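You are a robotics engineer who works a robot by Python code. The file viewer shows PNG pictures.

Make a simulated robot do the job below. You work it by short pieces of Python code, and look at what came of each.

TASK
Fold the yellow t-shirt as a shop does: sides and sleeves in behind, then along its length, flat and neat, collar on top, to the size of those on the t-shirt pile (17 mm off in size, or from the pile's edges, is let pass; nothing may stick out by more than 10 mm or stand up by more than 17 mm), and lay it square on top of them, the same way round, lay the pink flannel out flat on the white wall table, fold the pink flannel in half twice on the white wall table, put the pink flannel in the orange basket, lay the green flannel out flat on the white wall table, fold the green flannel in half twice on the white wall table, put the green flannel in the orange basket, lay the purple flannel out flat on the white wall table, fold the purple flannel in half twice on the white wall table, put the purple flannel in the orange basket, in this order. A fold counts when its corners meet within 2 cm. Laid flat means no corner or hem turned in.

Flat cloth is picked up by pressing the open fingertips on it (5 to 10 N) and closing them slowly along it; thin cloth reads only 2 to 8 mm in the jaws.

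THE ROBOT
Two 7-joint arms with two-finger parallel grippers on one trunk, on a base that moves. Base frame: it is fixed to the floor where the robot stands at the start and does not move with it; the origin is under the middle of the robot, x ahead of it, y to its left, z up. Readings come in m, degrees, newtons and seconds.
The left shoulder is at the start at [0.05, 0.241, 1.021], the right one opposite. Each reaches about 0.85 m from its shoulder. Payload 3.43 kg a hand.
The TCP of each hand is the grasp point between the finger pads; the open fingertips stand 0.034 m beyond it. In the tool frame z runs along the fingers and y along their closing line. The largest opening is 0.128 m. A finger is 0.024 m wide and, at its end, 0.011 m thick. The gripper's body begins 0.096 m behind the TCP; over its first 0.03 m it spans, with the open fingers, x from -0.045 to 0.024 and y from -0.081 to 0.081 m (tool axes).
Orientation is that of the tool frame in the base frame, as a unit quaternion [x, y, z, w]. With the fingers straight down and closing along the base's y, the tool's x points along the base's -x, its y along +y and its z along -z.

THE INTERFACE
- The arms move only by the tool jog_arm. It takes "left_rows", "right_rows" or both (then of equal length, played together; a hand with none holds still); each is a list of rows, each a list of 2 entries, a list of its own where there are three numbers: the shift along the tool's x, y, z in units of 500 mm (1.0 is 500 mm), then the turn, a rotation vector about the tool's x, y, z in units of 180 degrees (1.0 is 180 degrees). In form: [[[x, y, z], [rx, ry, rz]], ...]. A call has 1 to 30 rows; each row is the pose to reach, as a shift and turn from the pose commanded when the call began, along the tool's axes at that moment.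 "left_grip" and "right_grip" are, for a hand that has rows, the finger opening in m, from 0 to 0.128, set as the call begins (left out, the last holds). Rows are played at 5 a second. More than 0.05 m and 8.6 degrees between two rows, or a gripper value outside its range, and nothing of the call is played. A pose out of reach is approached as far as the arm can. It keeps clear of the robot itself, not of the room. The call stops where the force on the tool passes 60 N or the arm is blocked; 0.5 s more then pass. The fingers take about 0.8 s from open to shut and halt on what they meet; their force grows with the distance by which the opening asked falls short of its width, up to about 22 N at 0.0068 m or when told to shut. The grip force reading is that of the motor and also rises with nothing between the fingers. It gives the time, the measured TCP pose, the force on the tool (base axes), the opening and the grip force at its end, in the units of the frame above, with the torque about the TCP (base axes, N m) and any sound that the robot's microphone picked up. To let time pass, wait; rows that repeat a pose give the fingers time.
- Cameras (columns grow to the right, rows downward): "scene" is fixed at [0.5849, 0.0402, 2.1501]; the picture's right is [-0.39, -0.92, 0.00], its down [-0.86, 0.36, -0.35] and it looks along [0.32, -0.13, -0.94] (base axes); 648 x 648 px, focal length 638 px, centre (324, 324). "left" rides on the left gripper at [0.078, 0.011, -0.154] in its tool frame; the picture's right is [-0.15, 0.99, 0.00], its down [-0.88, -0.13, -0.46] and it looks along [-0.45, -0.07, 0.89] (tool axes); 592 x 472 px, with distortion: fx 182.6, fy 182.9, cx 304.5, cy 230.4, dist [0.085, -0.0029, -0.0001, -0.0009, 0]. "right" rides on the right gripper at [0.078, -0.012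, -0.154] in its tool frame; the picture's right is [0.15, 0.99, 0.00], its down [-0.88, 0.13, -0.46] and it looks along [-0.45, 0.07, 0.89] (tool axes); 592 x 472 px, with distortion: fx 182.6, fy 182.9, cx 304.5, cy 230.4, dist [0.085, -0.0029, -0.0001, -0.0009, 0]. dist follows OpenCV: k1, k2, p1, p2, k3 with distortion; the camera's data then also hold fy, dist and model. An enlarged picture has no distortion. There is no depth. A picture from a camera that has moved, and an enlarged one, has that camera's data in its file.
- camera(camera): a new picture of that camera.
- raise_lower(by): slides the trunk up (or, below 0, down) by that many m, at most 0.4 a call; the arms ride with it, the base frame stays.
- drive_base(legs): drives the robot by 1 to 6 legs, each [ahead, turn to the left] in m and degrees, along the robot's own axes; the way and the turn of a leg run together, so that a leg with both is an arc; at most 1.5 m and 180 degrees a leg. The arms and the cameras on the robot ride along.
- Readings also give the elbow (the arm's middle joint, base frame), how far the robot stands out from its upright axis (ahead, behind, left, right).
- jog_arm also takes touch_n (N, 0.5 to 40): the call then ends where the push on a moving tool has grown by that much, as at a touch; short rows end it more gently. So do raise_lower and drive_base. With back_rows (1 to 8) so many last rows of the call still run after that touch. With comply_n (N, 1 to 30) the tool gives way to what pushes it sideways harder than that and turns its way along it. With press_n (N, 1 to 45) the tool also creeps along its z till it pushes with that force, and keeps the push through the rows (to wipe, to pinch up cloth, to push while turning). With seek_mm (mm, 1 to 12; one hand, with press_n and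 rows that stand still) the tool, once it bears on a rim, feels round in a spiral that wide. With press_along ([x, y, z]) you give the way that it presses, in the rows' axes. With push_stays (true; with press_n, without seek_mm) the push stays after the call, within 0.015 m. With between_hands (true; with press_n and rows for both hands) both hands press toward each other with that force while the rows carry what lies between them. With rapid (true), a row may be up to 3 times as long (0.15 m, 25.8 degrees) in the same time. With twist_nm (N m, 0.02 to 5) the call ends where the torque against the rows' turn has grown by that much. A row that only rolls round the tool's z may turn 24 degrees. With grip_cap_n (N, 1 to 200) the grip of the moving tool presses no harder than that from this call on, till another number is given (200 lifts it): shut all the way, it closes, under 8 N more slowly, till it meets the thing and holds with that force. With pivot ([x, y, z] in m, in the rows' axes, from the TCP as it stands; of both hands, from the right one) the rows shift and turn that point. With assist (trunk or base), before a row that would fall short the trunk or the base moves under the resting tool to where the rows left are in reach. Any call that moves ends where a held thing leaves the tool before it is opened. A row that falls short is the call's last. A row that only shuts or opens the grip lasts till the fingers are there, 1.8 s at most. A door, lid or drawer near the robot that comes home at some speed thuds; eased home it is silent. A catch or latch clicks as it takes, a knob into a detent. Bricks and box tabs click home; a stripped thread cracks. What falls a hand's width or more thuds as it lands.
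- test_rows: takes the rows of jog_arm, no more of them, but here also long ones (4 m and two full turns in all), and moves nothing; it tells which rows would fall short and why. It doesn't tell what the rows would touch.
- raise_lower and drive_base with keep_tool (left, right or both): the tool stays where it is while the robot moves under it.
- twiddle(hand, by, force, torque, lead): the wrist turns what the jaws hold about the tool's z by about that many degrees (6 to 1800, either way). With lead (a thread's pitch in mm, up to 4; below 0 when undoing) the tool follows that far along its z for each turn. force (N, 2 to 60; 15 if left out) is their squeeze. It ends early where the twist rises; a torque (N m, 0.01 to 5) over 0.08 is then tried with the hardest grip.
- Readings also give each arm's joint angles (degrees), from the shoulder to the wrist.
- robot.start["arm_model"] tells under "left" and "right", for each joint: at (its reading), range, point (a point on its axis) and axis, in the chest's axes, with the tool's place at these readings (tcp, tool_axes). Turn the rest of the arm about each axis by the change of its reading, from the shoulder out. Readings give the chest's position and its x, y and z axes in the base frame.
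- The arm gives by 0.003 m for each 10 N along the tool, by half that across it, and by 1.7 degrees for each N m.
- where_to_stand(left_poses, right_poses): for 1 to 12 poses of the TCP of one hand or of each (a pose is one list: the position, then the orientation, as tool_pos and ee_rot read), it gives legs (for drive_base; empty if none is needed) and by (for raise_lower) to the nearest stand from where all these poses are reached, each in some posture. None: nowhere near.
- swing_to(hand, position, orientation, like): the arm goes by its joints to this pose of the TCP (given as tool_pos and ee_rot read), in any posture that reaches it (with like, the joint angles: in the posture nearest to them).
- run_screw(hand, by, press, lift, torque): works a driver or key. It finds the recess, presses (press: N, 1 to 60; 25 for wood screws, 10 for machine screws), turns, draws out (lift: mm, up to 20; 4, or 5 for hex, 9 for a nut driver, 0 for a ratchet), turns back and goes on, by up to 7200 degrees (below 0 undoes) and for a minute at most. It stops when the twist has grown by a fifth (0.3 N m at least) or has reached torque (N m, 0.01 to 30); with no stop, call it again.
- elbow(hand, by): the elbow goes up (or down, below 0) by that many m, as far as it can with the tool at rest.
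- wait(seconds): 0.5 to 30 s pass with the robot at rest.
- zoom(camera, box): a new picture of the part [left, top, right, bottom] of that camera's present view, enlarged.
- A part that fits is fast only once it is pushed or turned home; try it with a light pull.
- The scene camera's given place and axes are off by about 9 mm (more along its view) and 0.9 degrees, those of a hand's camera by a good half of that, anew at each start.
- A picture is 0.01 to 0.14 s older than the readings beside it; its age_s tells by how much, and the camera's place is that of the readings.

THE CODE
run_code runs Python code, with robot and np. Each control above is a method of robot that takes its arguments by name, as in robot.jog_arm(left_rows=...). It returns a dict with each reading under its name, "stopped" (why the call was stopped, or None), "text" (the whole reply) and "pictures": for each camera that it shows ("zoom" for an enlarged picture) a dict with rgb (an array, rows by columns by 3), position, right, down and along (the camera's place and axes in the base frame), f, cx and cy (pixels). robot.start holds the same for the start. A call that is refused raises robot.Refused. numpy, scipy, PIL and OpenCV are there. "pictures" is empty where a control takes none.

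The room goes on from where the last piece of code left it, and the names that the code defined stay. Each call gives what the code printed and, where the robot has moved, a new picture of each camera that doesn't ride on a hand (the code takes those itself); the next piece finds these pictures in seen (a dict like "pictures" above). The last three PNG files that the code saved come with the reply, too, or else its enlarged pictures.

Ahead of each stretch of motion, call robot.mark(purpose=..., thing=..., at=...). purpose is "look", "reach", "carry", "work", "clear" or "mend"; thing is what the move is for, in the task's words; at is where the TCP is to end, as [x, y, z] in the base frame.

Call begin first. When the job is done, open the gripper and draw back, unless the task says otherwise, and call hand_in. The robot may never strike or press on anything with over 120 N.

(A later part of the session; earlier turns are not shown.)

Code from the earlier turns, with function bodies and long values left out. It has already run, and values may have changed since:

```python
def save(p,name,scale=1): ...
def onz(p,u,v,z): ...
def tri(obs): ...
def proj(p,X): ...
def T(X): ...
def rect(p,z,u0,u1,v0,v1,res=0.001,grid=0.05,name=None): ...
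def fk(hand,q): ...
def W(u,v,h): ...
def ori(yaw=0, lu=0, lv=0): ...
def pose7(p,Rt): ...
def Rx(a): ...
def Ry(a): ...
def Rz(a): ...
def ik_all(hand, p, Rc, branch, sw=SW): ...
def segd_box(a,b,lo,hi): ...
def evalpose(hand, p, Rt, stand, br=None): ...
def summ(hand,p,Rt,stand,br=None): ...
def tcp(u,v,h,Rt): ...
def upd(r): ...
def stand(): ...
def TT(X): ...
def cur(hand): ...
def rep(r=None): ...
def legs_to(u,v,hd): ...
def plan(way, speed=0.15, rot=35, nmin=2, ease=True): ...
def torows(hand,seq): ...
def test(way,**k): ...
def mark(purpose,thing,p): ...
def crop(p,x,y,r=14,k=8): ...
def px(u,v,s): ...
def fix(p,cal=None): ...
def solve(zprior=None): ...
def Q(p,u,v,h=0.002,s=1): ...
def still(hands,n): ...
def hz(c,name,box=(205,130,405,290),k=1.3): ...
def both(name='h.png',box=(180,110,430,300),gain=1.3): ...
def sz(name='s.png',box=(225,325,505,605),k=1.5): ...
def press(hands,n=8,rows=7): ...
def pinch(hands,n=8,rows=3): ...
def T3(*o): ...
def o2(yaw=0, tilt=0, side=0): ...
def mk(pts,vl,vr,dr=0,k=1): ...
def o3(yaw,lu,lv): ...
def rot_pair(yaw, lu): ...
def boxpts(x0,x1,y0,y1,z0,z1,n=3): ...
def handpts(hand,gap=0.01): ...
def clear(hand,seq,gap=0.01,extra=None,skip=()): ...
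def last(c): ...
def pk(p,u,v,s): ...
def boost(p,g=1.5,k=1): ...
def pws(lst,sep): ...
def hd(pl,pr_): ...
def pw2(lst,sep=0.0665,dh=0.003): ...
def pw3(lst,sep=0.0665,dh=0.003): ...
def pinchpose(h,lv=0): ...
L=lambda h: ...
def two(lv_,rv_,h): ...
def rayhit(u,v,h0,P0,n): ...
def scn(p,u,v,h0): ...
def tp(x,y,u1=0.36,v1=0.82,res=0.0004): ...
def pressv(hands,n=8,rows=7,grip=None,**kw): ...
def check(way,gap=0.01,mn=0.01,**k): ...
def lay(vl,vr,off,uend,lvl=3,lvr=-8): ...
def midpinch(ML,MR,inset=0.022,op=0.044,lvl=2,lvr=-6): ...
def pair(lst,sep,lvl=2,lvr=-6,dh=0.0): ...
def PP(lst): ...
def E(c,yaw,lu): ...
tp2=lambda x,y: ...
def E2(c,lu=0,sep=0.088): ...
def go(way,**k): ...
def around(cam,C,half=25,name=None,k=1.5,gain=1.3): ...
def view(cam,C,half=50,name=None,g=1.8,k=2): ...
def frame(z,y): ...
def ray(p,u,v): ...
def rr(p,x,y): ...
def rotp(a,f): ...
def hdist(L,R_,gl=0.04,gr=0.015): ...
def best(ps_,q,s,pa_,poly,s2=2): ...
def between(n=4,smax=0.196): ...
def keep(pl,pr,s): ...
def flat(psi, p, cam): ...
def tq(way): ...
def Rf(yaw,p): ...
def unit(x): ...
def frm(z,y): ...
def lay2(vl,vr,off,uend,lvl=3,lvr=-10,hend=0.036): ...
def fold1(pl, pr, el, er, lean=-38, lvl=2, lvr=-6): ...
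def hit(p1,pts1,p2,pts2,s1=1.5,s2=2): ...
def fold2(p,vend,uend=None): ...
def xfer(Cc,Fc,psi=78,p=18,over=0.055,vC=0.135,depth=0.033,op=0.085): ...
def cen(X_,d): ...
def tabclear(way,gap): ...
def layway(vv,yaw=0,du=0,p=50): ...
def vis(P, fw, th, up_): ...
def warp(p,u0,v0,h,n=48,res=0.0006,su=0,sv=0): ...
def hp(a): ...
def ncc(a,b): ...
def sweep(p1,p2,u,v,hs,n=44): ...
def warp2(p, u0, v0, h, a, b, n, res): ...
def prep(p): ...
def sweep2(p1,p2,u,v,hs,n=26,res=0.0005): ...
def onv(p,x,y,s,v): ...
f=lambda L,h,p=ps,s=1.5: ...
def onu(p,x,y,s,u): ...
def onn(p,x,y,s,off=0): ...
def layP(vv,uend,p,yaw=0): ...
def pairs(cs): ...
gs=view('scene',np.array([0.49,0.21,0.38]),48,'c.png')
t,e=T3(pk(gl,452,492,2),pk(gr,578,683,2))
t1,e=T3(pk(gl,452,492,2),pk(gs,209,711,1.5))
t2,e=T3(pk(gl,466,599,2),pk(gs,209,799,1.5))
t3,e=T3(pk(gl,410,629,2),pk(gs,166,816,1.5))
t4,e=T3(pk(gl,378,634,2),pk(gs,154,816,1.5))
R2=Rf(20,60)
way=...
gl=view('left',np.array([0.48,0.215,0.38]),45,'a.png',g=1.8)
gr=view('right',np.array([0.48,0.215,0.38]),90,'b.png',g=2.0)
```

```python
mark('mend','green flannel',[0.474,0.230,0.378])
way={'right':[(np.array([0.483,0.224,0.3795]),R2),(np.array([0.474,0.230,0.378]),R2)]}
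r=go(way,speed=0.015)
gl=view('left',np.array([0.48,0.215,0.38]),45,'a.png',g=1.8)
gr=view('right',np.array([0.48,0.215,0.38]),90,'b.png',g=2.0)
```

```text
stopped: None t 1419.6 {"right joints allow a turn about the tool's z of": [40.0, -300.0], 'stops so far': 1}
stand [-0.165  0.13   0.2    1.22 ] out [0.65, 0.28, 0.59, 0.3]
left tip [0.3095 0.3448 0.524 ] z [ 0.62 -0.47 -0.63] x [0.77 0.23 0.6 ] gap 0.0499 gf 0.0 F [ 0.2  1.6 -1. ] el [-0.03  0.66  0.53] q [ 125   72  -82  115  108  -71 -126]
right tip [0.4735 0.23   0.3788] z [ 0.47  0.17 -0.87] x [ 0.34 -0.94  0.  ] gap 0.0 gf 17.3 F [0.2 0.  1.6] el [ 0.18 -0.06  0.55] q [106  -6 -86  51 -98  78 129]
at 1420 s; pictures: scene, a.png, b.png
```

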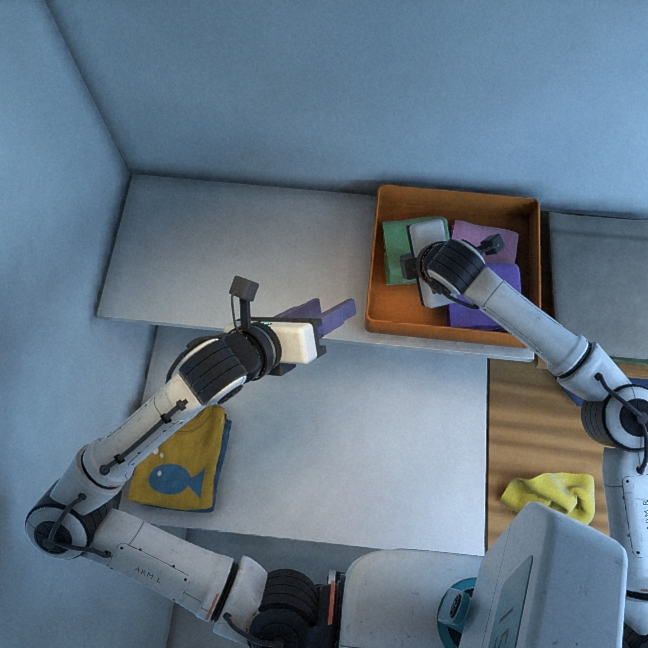

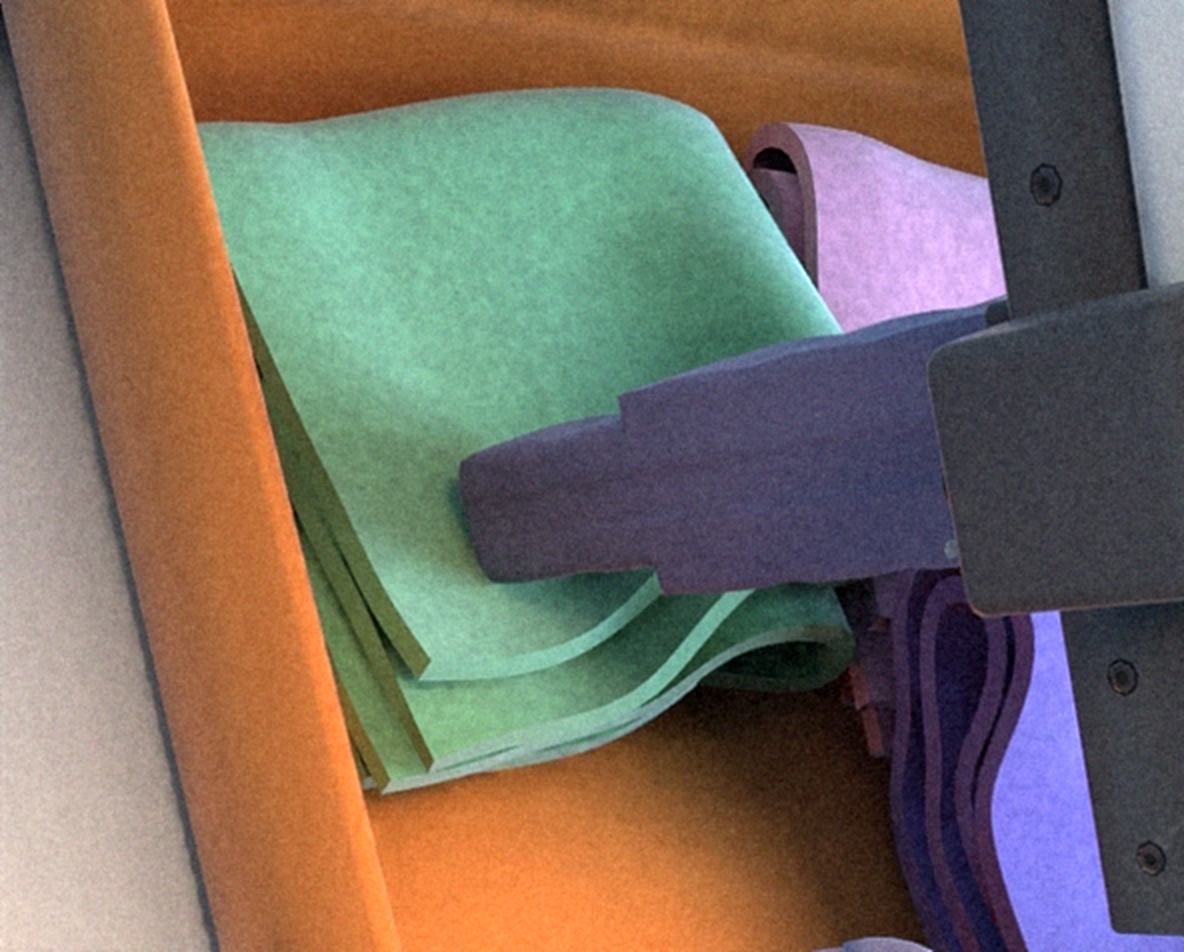

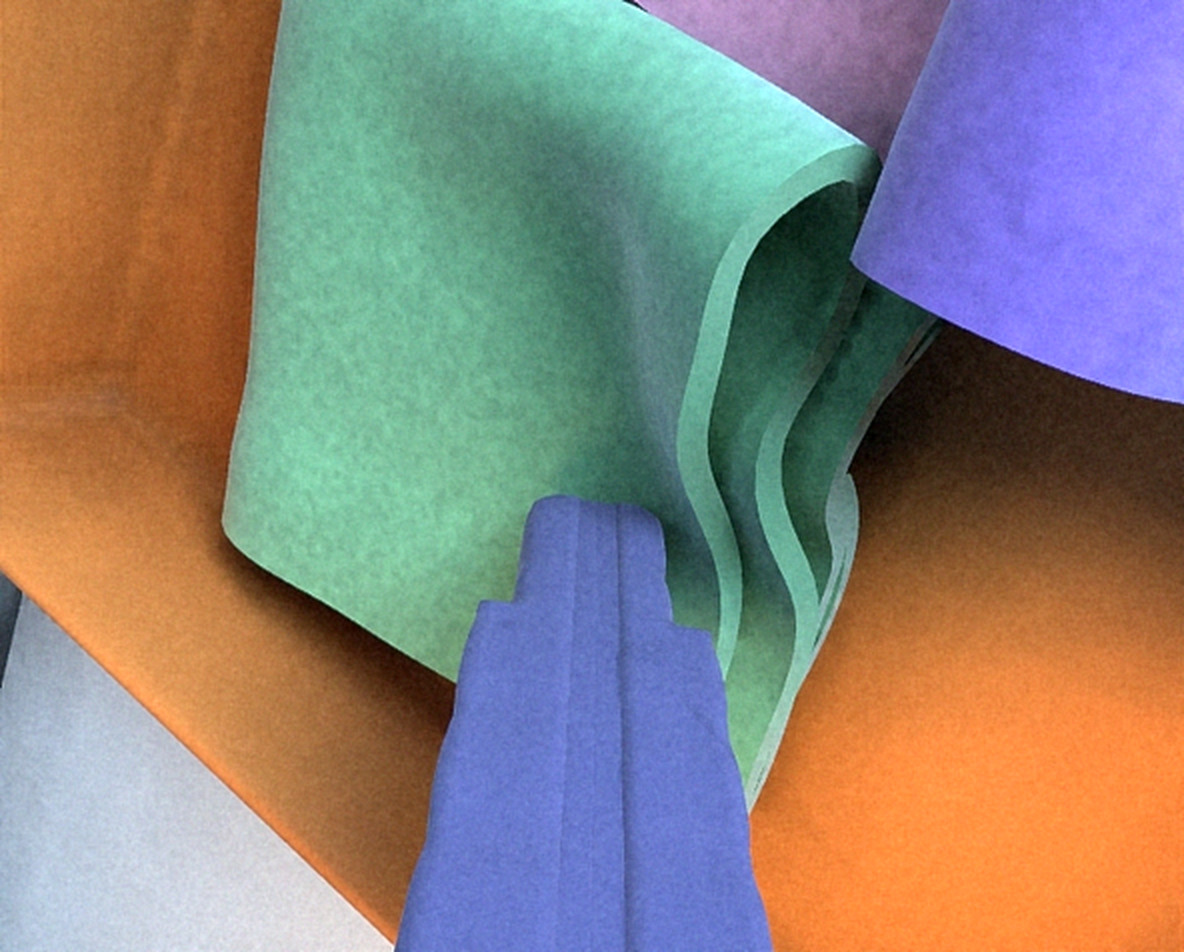

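```python
way={'right':[(np.array([0.4735,0.230,0.3755]),R2),(np.array([0.4675,0.234,0.3755]),R2)]}
r=go(way,speed=0.012)
gl=view('left',np.array([0.48,0.215,0.38]),45,'a.png',g=1.8)
gr=view('right',np.array([0.48,0.215,0.38]),90,'b.png',g=2.0)
```

```text
stopped: None t 1421.3 {"right joints allow a turn about the tool's z of": [40.0, -300.0], 'stops so far': 1}
stand [-0.165  0.13   0.1    1.22 ] out [0.65, 0.28, 0.59, 0.3]
left tip [0.3095 0.3447 0.524 ] z [ 0.62 -0.47 -0.63] x [0.77 0.23 0.6 ] gap 0.0499 gf 0.0 F [ 1.2  2.5 -1.6] el [-0.03  0.66  0.53] q [ 125   72  -82  115  108  -71 -126]
right tip [0.4691 0.2328 0.3756] z [ 0.47  0.17 -0.87] x [ 0.34 -0.94  0.  ] gap 0.0 gf 17.4 F [ 0.4 -0.5  3.8] el [ 0.18 -0.06  0.55] q [106  -6 -86  52 -98  78 130]
at 1421 s; pictures: scene, a.png, b.png
```

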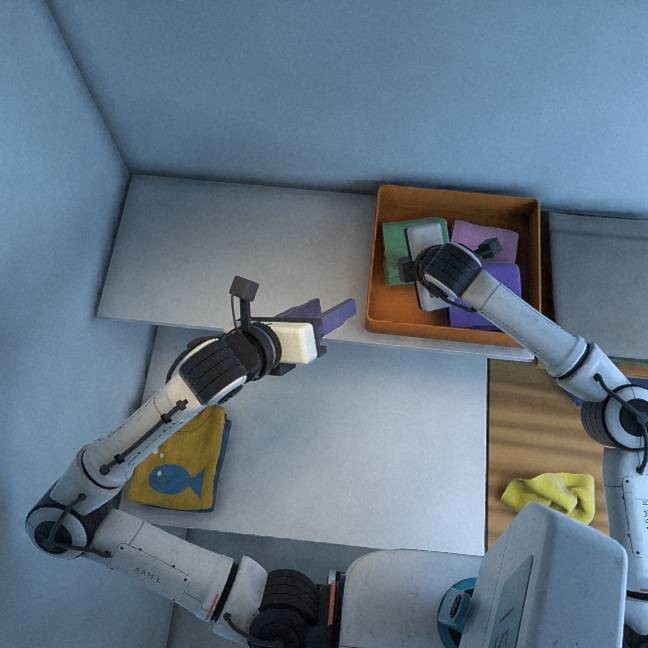

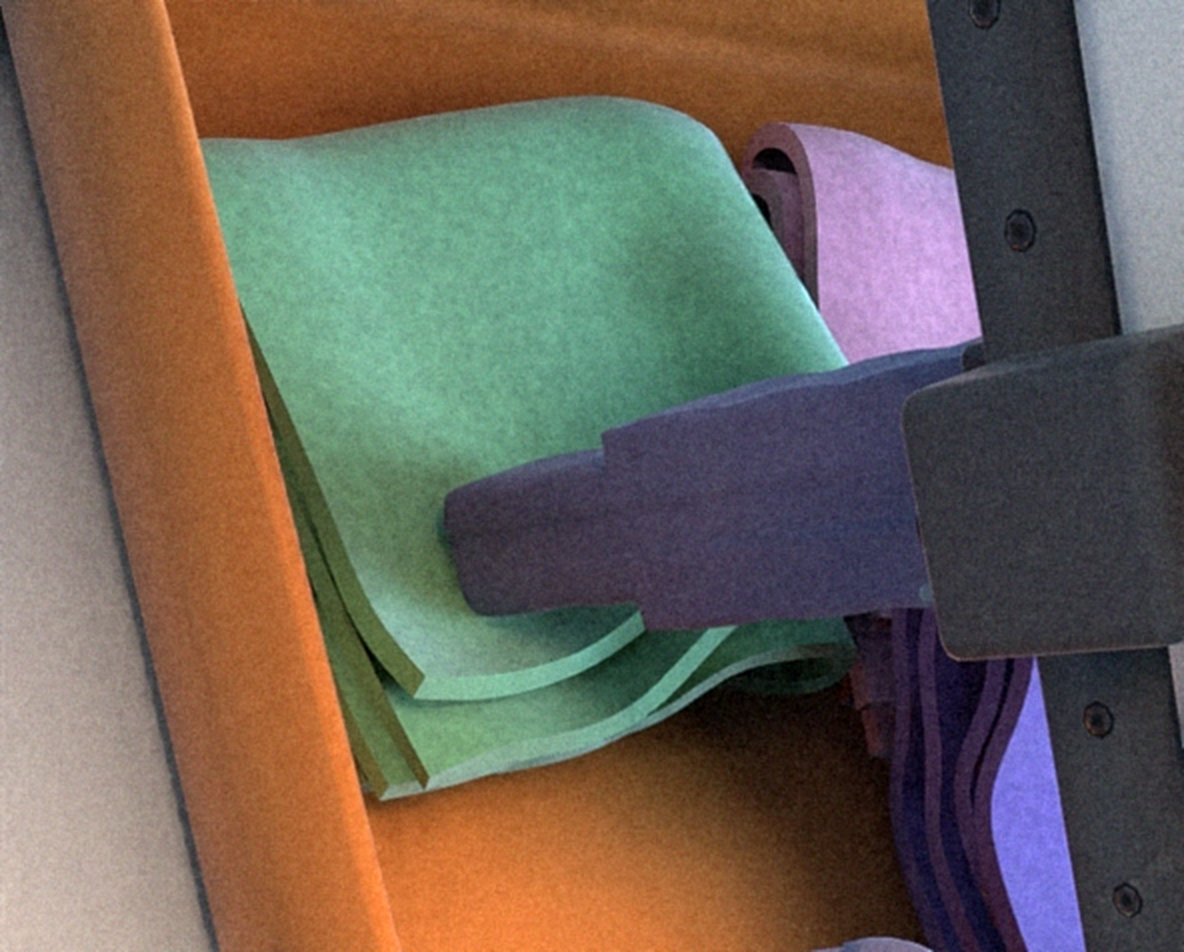

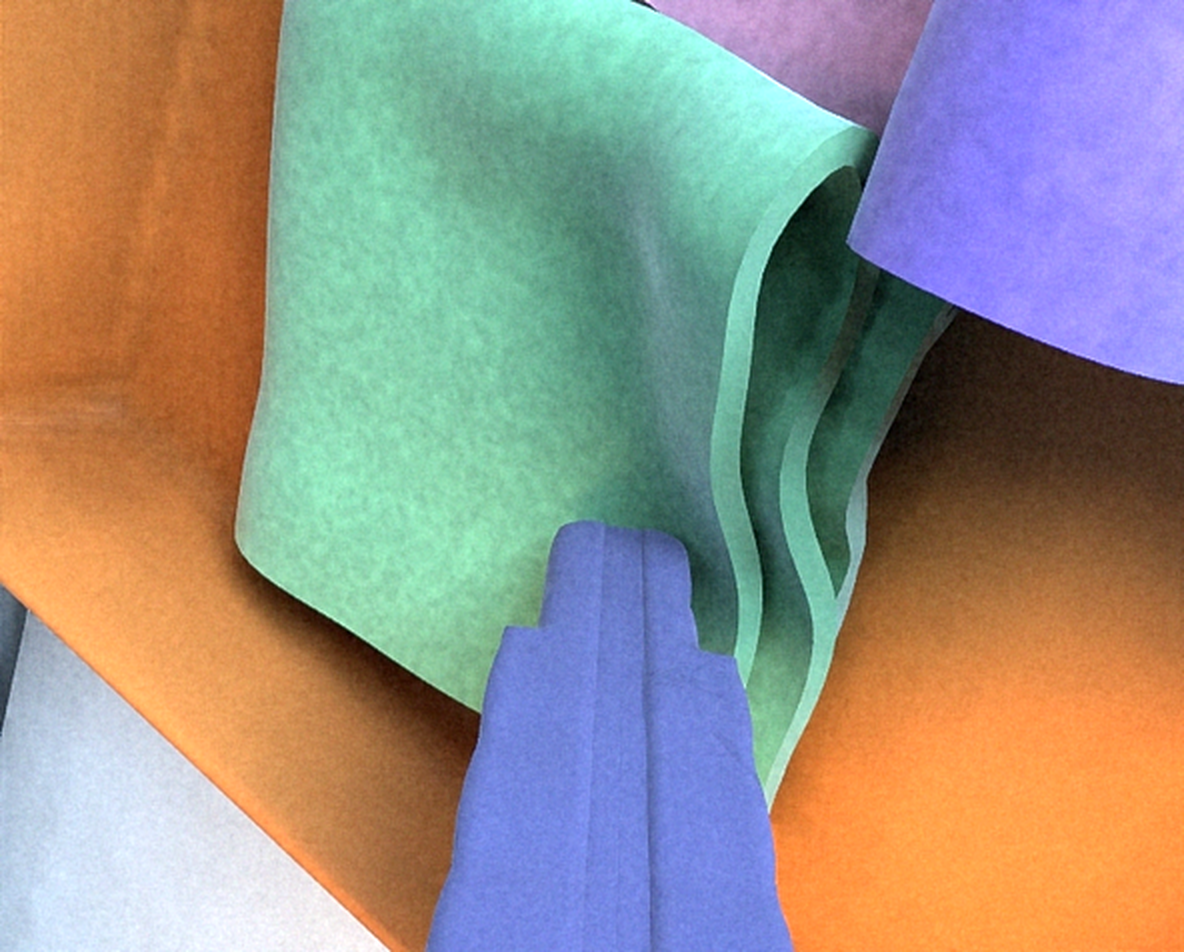

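```python
way={'right':[(np.array([0.4625,0.237,0.3758]),R2)]}
r=go(way,speed=0.012)
gl=view('left',np.array([0.48,0.215,0.38]),45,'a.png',g=1.8)
gr=view('right',np.array([0.48,0.215,0.38]),90,'b.png',g=2.0)
```

```text
stopped: None t 1422.9 {"right joints allow a turn about the tool's z of": [40.0, -300.0], 'stops so far': 1}
stand [-0.165  0.13   0.1    1.22 ] out [0.64, 0.28, 0.59, 0.3]
left tip [0.3095 0.3446 0.524 ] z [ 0.62 -0.47 -0.63] x [0.77 0.23 0.6 ] gap 0.0499 gf 0.0 F [ 1.4  2.3 -0.9] el [-0.03  0.66  0.53] q [ 125   72  -82  115  108  -71 -126]
right tip [0.4621 0.2374 0.3756] z [ 0.47  0.17 -0.87] x [ 0.34 -0.94  0.  ] gap 0.0 gf 17.4 F [ 1.3 -1.8  2.8] el [ 0.18 -0.06  0.55] q [106  -6 -86  54 -98  78 132]
at 1423 s; pictures: scene, a.png, b.png
```

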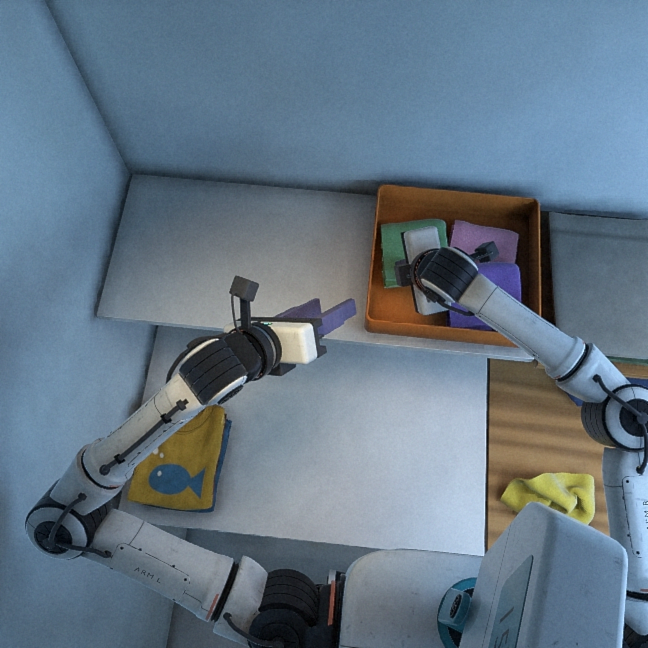

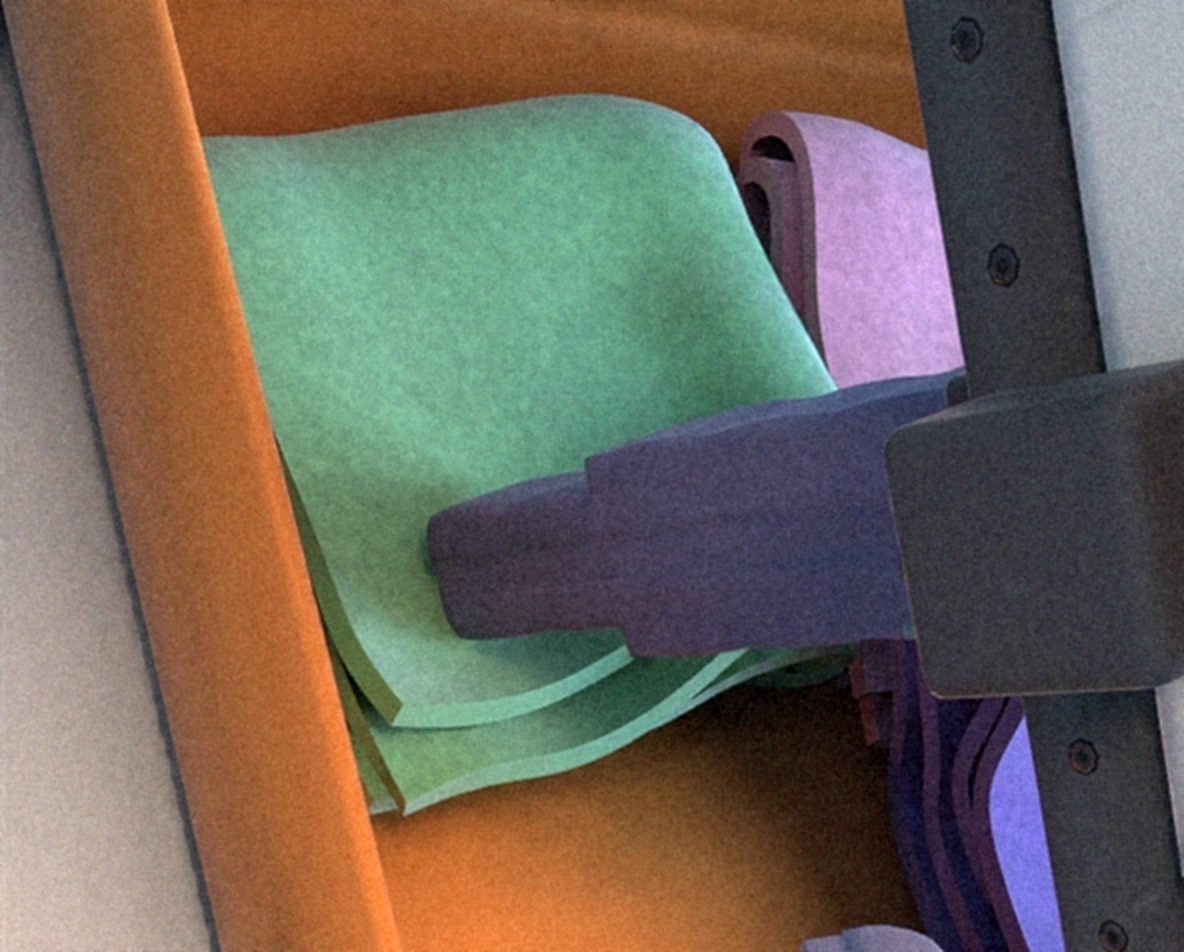

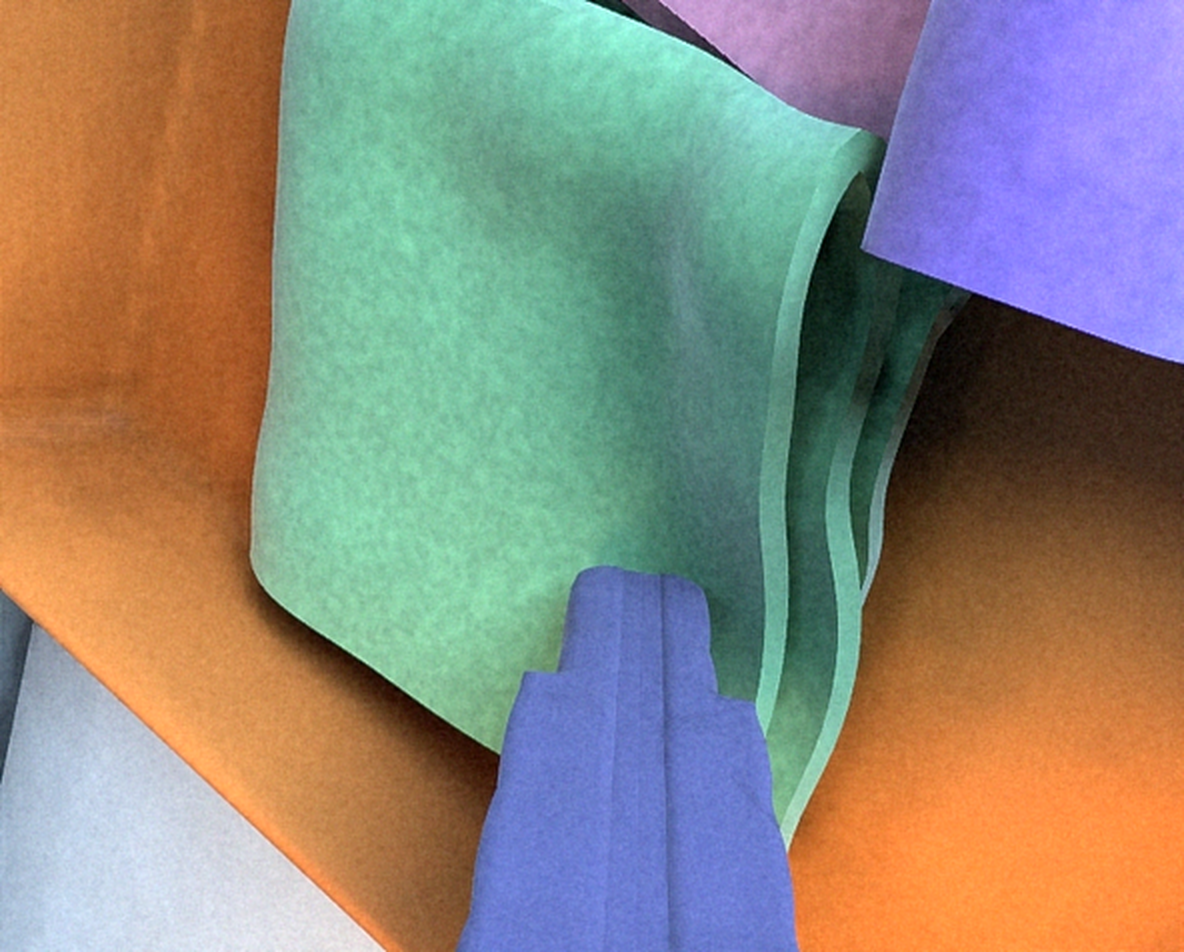

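```python
mark('clear','green flannel',[0.385,0.135,0.46])
way={'right':[(np.array([0.4615,0.2375,0.386]),R2)]}
r=go(way,speed=0.025,quiet=True)
way={'right':[(np.array([0.456,0.233,0.415]),R2),(np.array([0.425,0.19,0.445]),R2),(np.array([0.385,0.135,0.46]),R2)]}
if check(way,0.0,mn=0.004,skip=('basket',)): r=go(way,speed=0.12)
C=np.array([0.45,0.21,0.375])
gl=view('left',C,40,'a.png',g=1.8)
gr=view('right',C,50,'b.png',g=1.8)
gs=view('scene',np.array([0.49,0.21,0.38]),48,'c.png')
```

```text
right {'shelf': (0.027, 'fing', 0)}
hands 0.097 0 of 8
8 rows; every row is in reach
stopped: None t 1426.4 {"right joints allow a turn about the tool's z of": [30.0, -310.0], 'stops so far': 1}
stand [-0.165  0.13   0.1    1.22 ] out [0.56, 0.28, 0.59, 0.37]
left tip [0.3095 0.3447 0.524 ] z [ 0.62 -0.47 -0.63] x [0.77 0.23 0.6 ] gap 0.0499 gf 0.1 F [-0.1  2.1 -1.3] el [-0.03  0.66  0.53] q [ 125   72  -82  115  108  -71 -126]
right tip [0.3855 0.1343 0.46  ] z [ 0.47  0.18 -0.87] x [ 0.35 -0.94 -0.  ] gap 0.0 gf 17.6 F [-1.   1.3 -1.1] el [ 0.16 -0.18  0.59] q [114  16 -80  83 -91  90 139]
at 1426 s; pictures: scene, a.png, b.png, c.png
```

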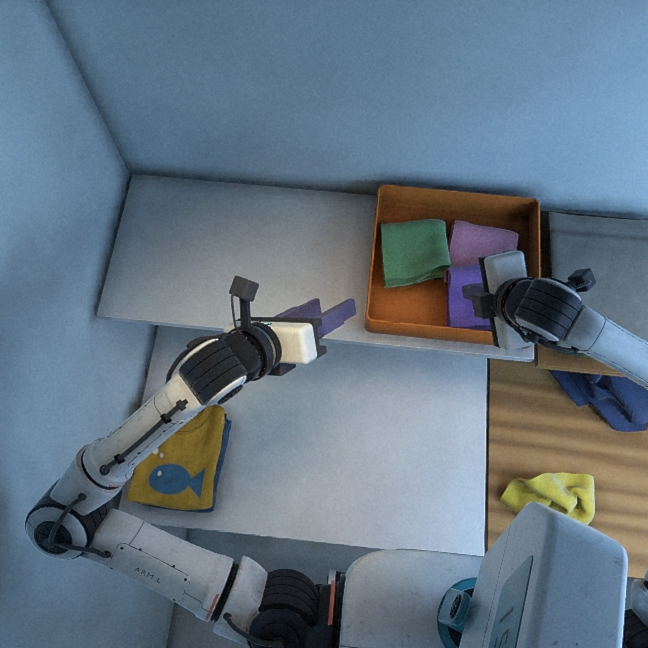

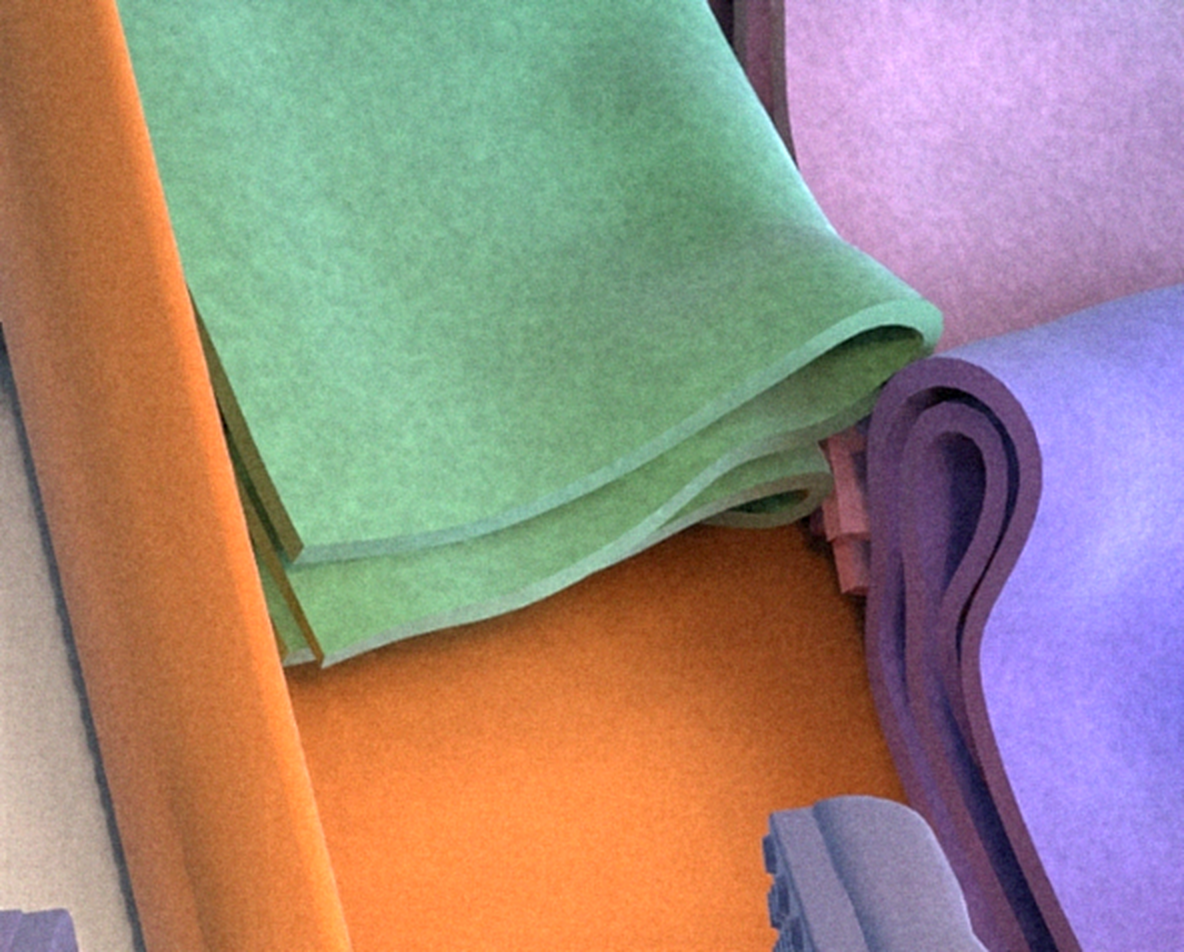

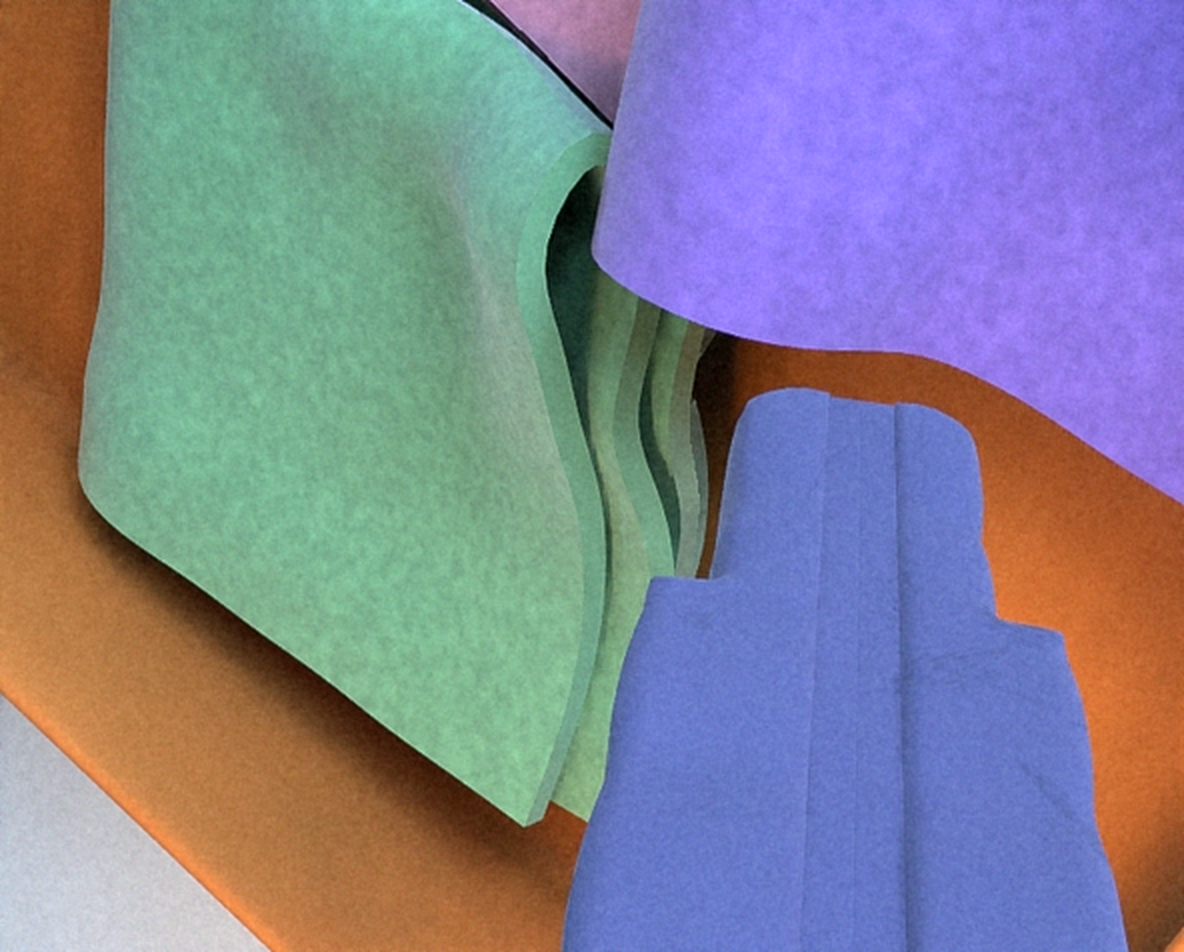

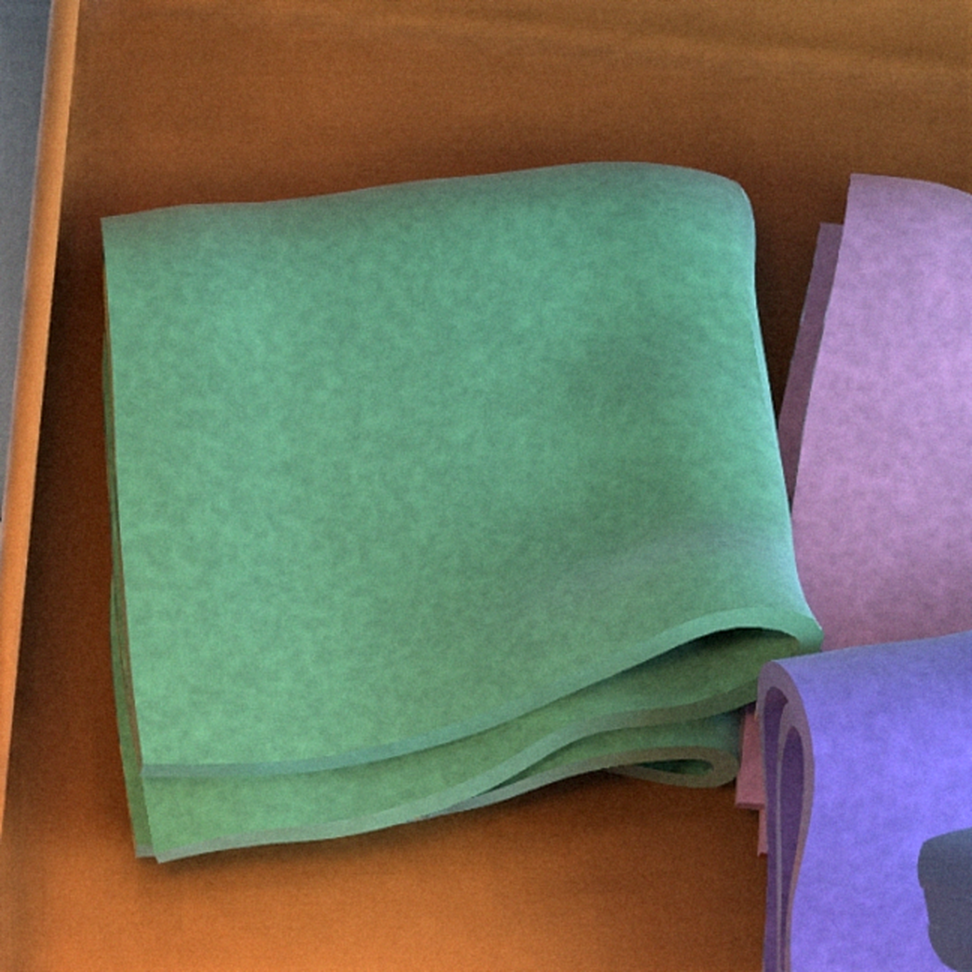

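```python
t1,e=T3(pk(gl,304,546,2),pk(gs,143,765,1.5));print(t1,e)
print(T3(pk(gl,304,546,2),pk(gr,526,826,2)))
t2,e=T3(pk(gl,324,656,2),pk(gs,157,853,1.5));print(t2,e)
t3,e=T3(pk(gl,288,653,2),pk(gs,136,849,1.5));print(t3,e)
pairs({'top':t1,'2':t2,'3':t3,'bot(old)':np.array([0.433,0.264,0.361])})
a,e=T3(pk(gl,932,325,2),pk(gs,808,637,1.5));b,e2=T3(pk(gl,822,490,2),pk(gs,727,765,1.5));print(a,e,b,e2,np.linalg.norm((a-b)[:2]))
pr=view('right',np.array([0.36,0.10,0.37]),60,'b.png',g=2.0)
pl=view('left',np.array([0.452,0.158,0.368]),14,'a.png',g=2.2)
ps=view('scene',np.array([0.45,0.158,0.368]),14,'c.png')
```

```text
[0.4339 0.2678 0.3789] [0.0011, 0.0011]
(array([0.4339, 0.2684, 0.3798]), [0.0007, 0.0007])
[0.4221 0.2636 0.3686] [0.001, 0.001]
[0.4246 0.2671 0.3646] [0.0012, 0.0012]
top [0.4339 0.2678 0.3789]
2 [0.4221 0.2636 0.3686]
3 [0.4246 0.2671 0.3646]
bot(old) [0.433 0.264 0.361]
top 2 0.0125 0.0162
top 3 0.0093 0.0171
top bot(old) 0.0039 0.0183
2 3 0.0043 0.0059
2 bot(old) 0.0109 0.0133
3 bot(old) 0.009 0.0097
[0.4631 0.1568 0.3949] [0.0017, 0.0017] [0.45   0.1655 0.3684] [0.0015, 0.0015] 0.015725775020646846
at 1426 s; pictures: b.png, a.png, c.png
```

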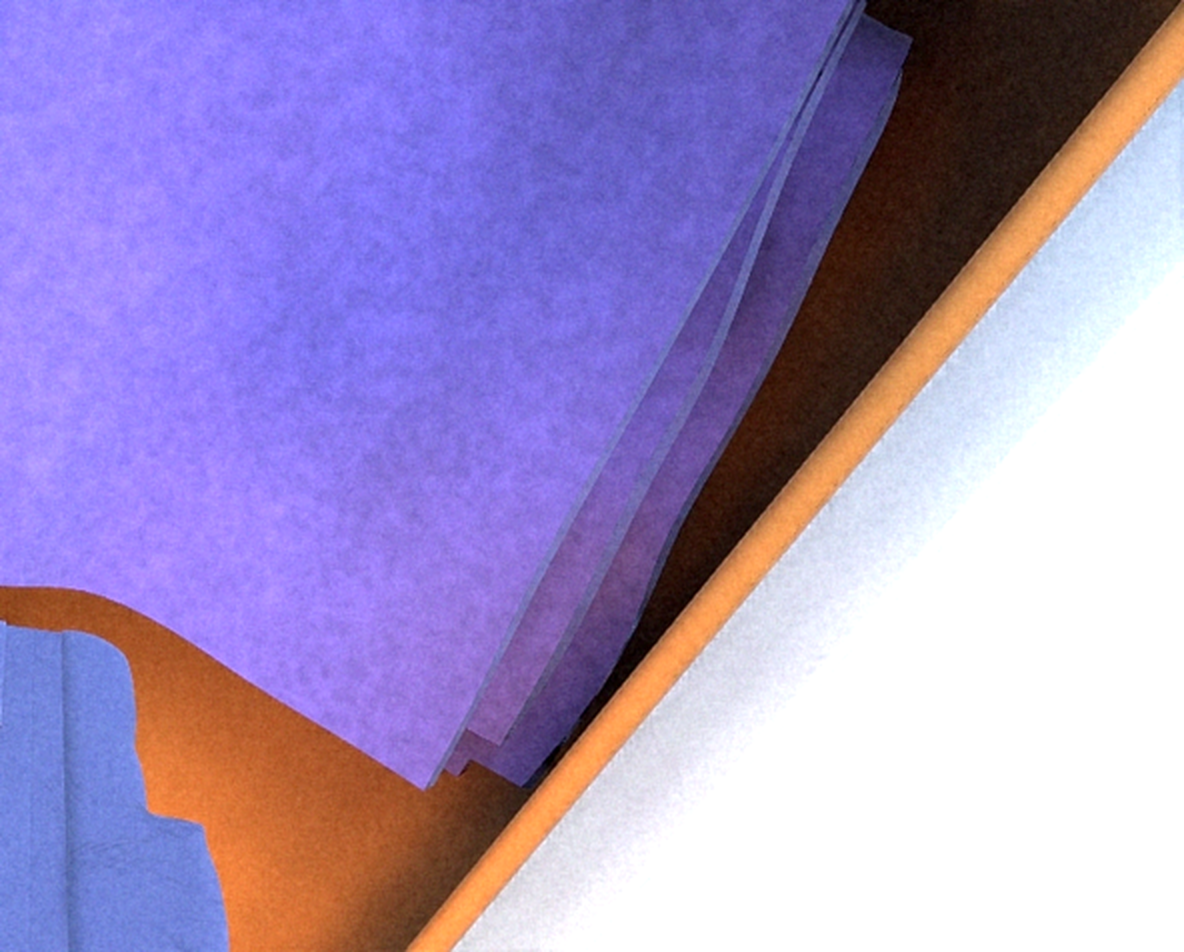

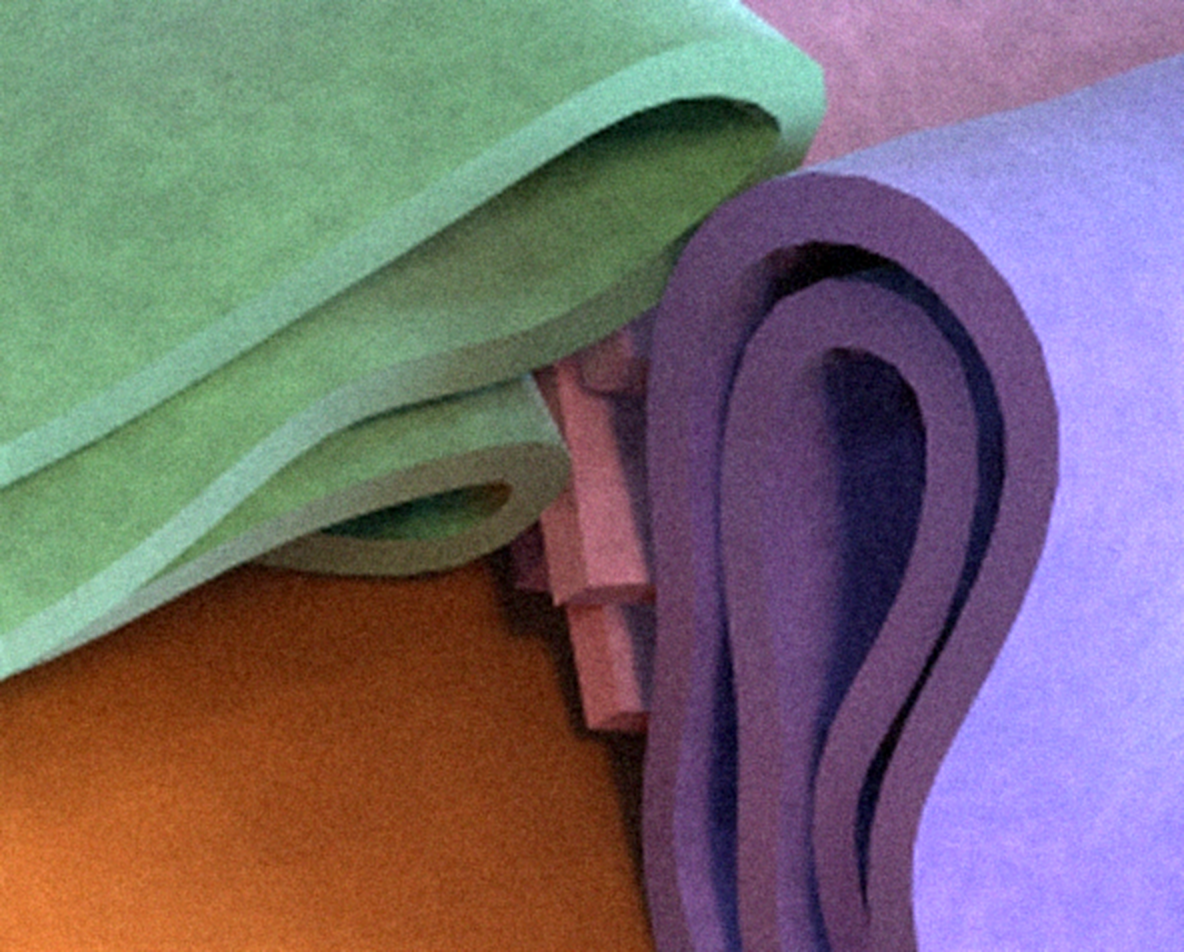

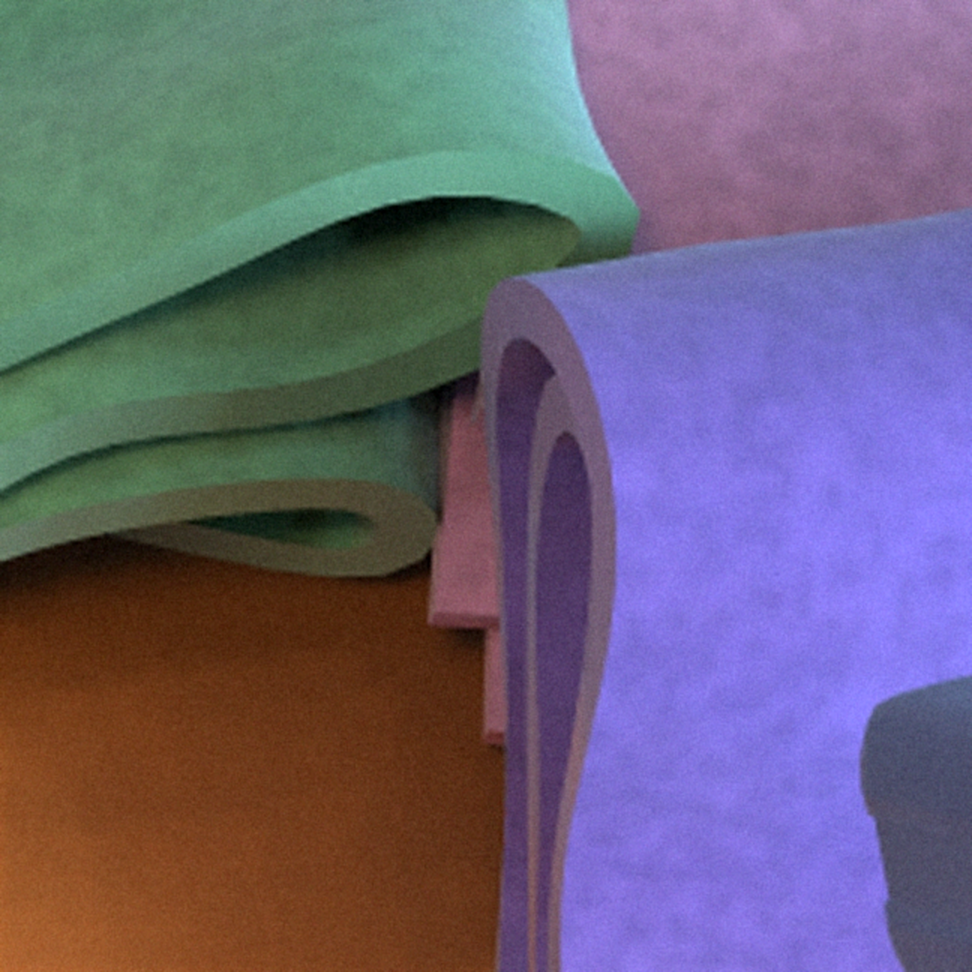

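```python
t2,e=T3(pk(pl,586,586,2),pk(ps,433,612,1.5));print(t2,e)
t3,e=T3(pk(pl,614,712,2),pk(ps,487,733,1.5));print(t3,e)
pairs({'top':Q(pl,612,372,t2[2]+0.0045,2),'2':Q(pl,586,586,t2[2],2),'3':Q(pl,614,712,t2[2]-0.0045,2),'bot':Q(pl,541,568,t2[2]-0.009,2)})
pairs({'top':Q(pr,426,790,0.3776,2),'2':Q(pr,501,744,0.370,2),'3':Q(pr,527,786,0.364,2),'bot':Q(pr,458,776,0.360,2)})
```

```text
[0.4433 0.1633 0.3672] [0.0011, 0.0011]
[0.4376 0.1577 0.3595] [0.0012, 0.0012]
top [0.4588 0.159  0.3717]
2 [0.4446 0.1631 0.3672]
3 [0.4372 0.1602 0.3627]
bot [0.4514 0.1589 0.3582]
top 2 0.0148 0.0155
top 3 0.0216 0.0234
top bot 0.0074 0.0154
2 3 0.0079 0.0091
2 bot 0.008 0.0121
3 bot 0.0143 0.0149
top [0.3538 0.1497 0.3776]
2 [0.3498 0.1401 0.37  ]
3 [0.3434 0.1454 0.364 ]
bot [0.3527 0.1529 0.36  ]
top 2 0.0104 0.0129
top 3 0.0113 0.0177
top bot 0.0033 0.0179
2 3 0.0084 0.0103
2 bot 0.0131 0.0165
3 bot 0.0119 0.0126
at 1426 s; pictures: none, as the robot has not moved
```

```python
C=np.array([0.52,0.12,0.38])
kl=view('left',C,36,'a.png',g=2.0)
kr=view('right',C,50,'b.png',g=2.0)
ks=view('scene',C,48,'c.png')
```

```text
at 1426 s; pictures: a.png, b.png, c.png
```

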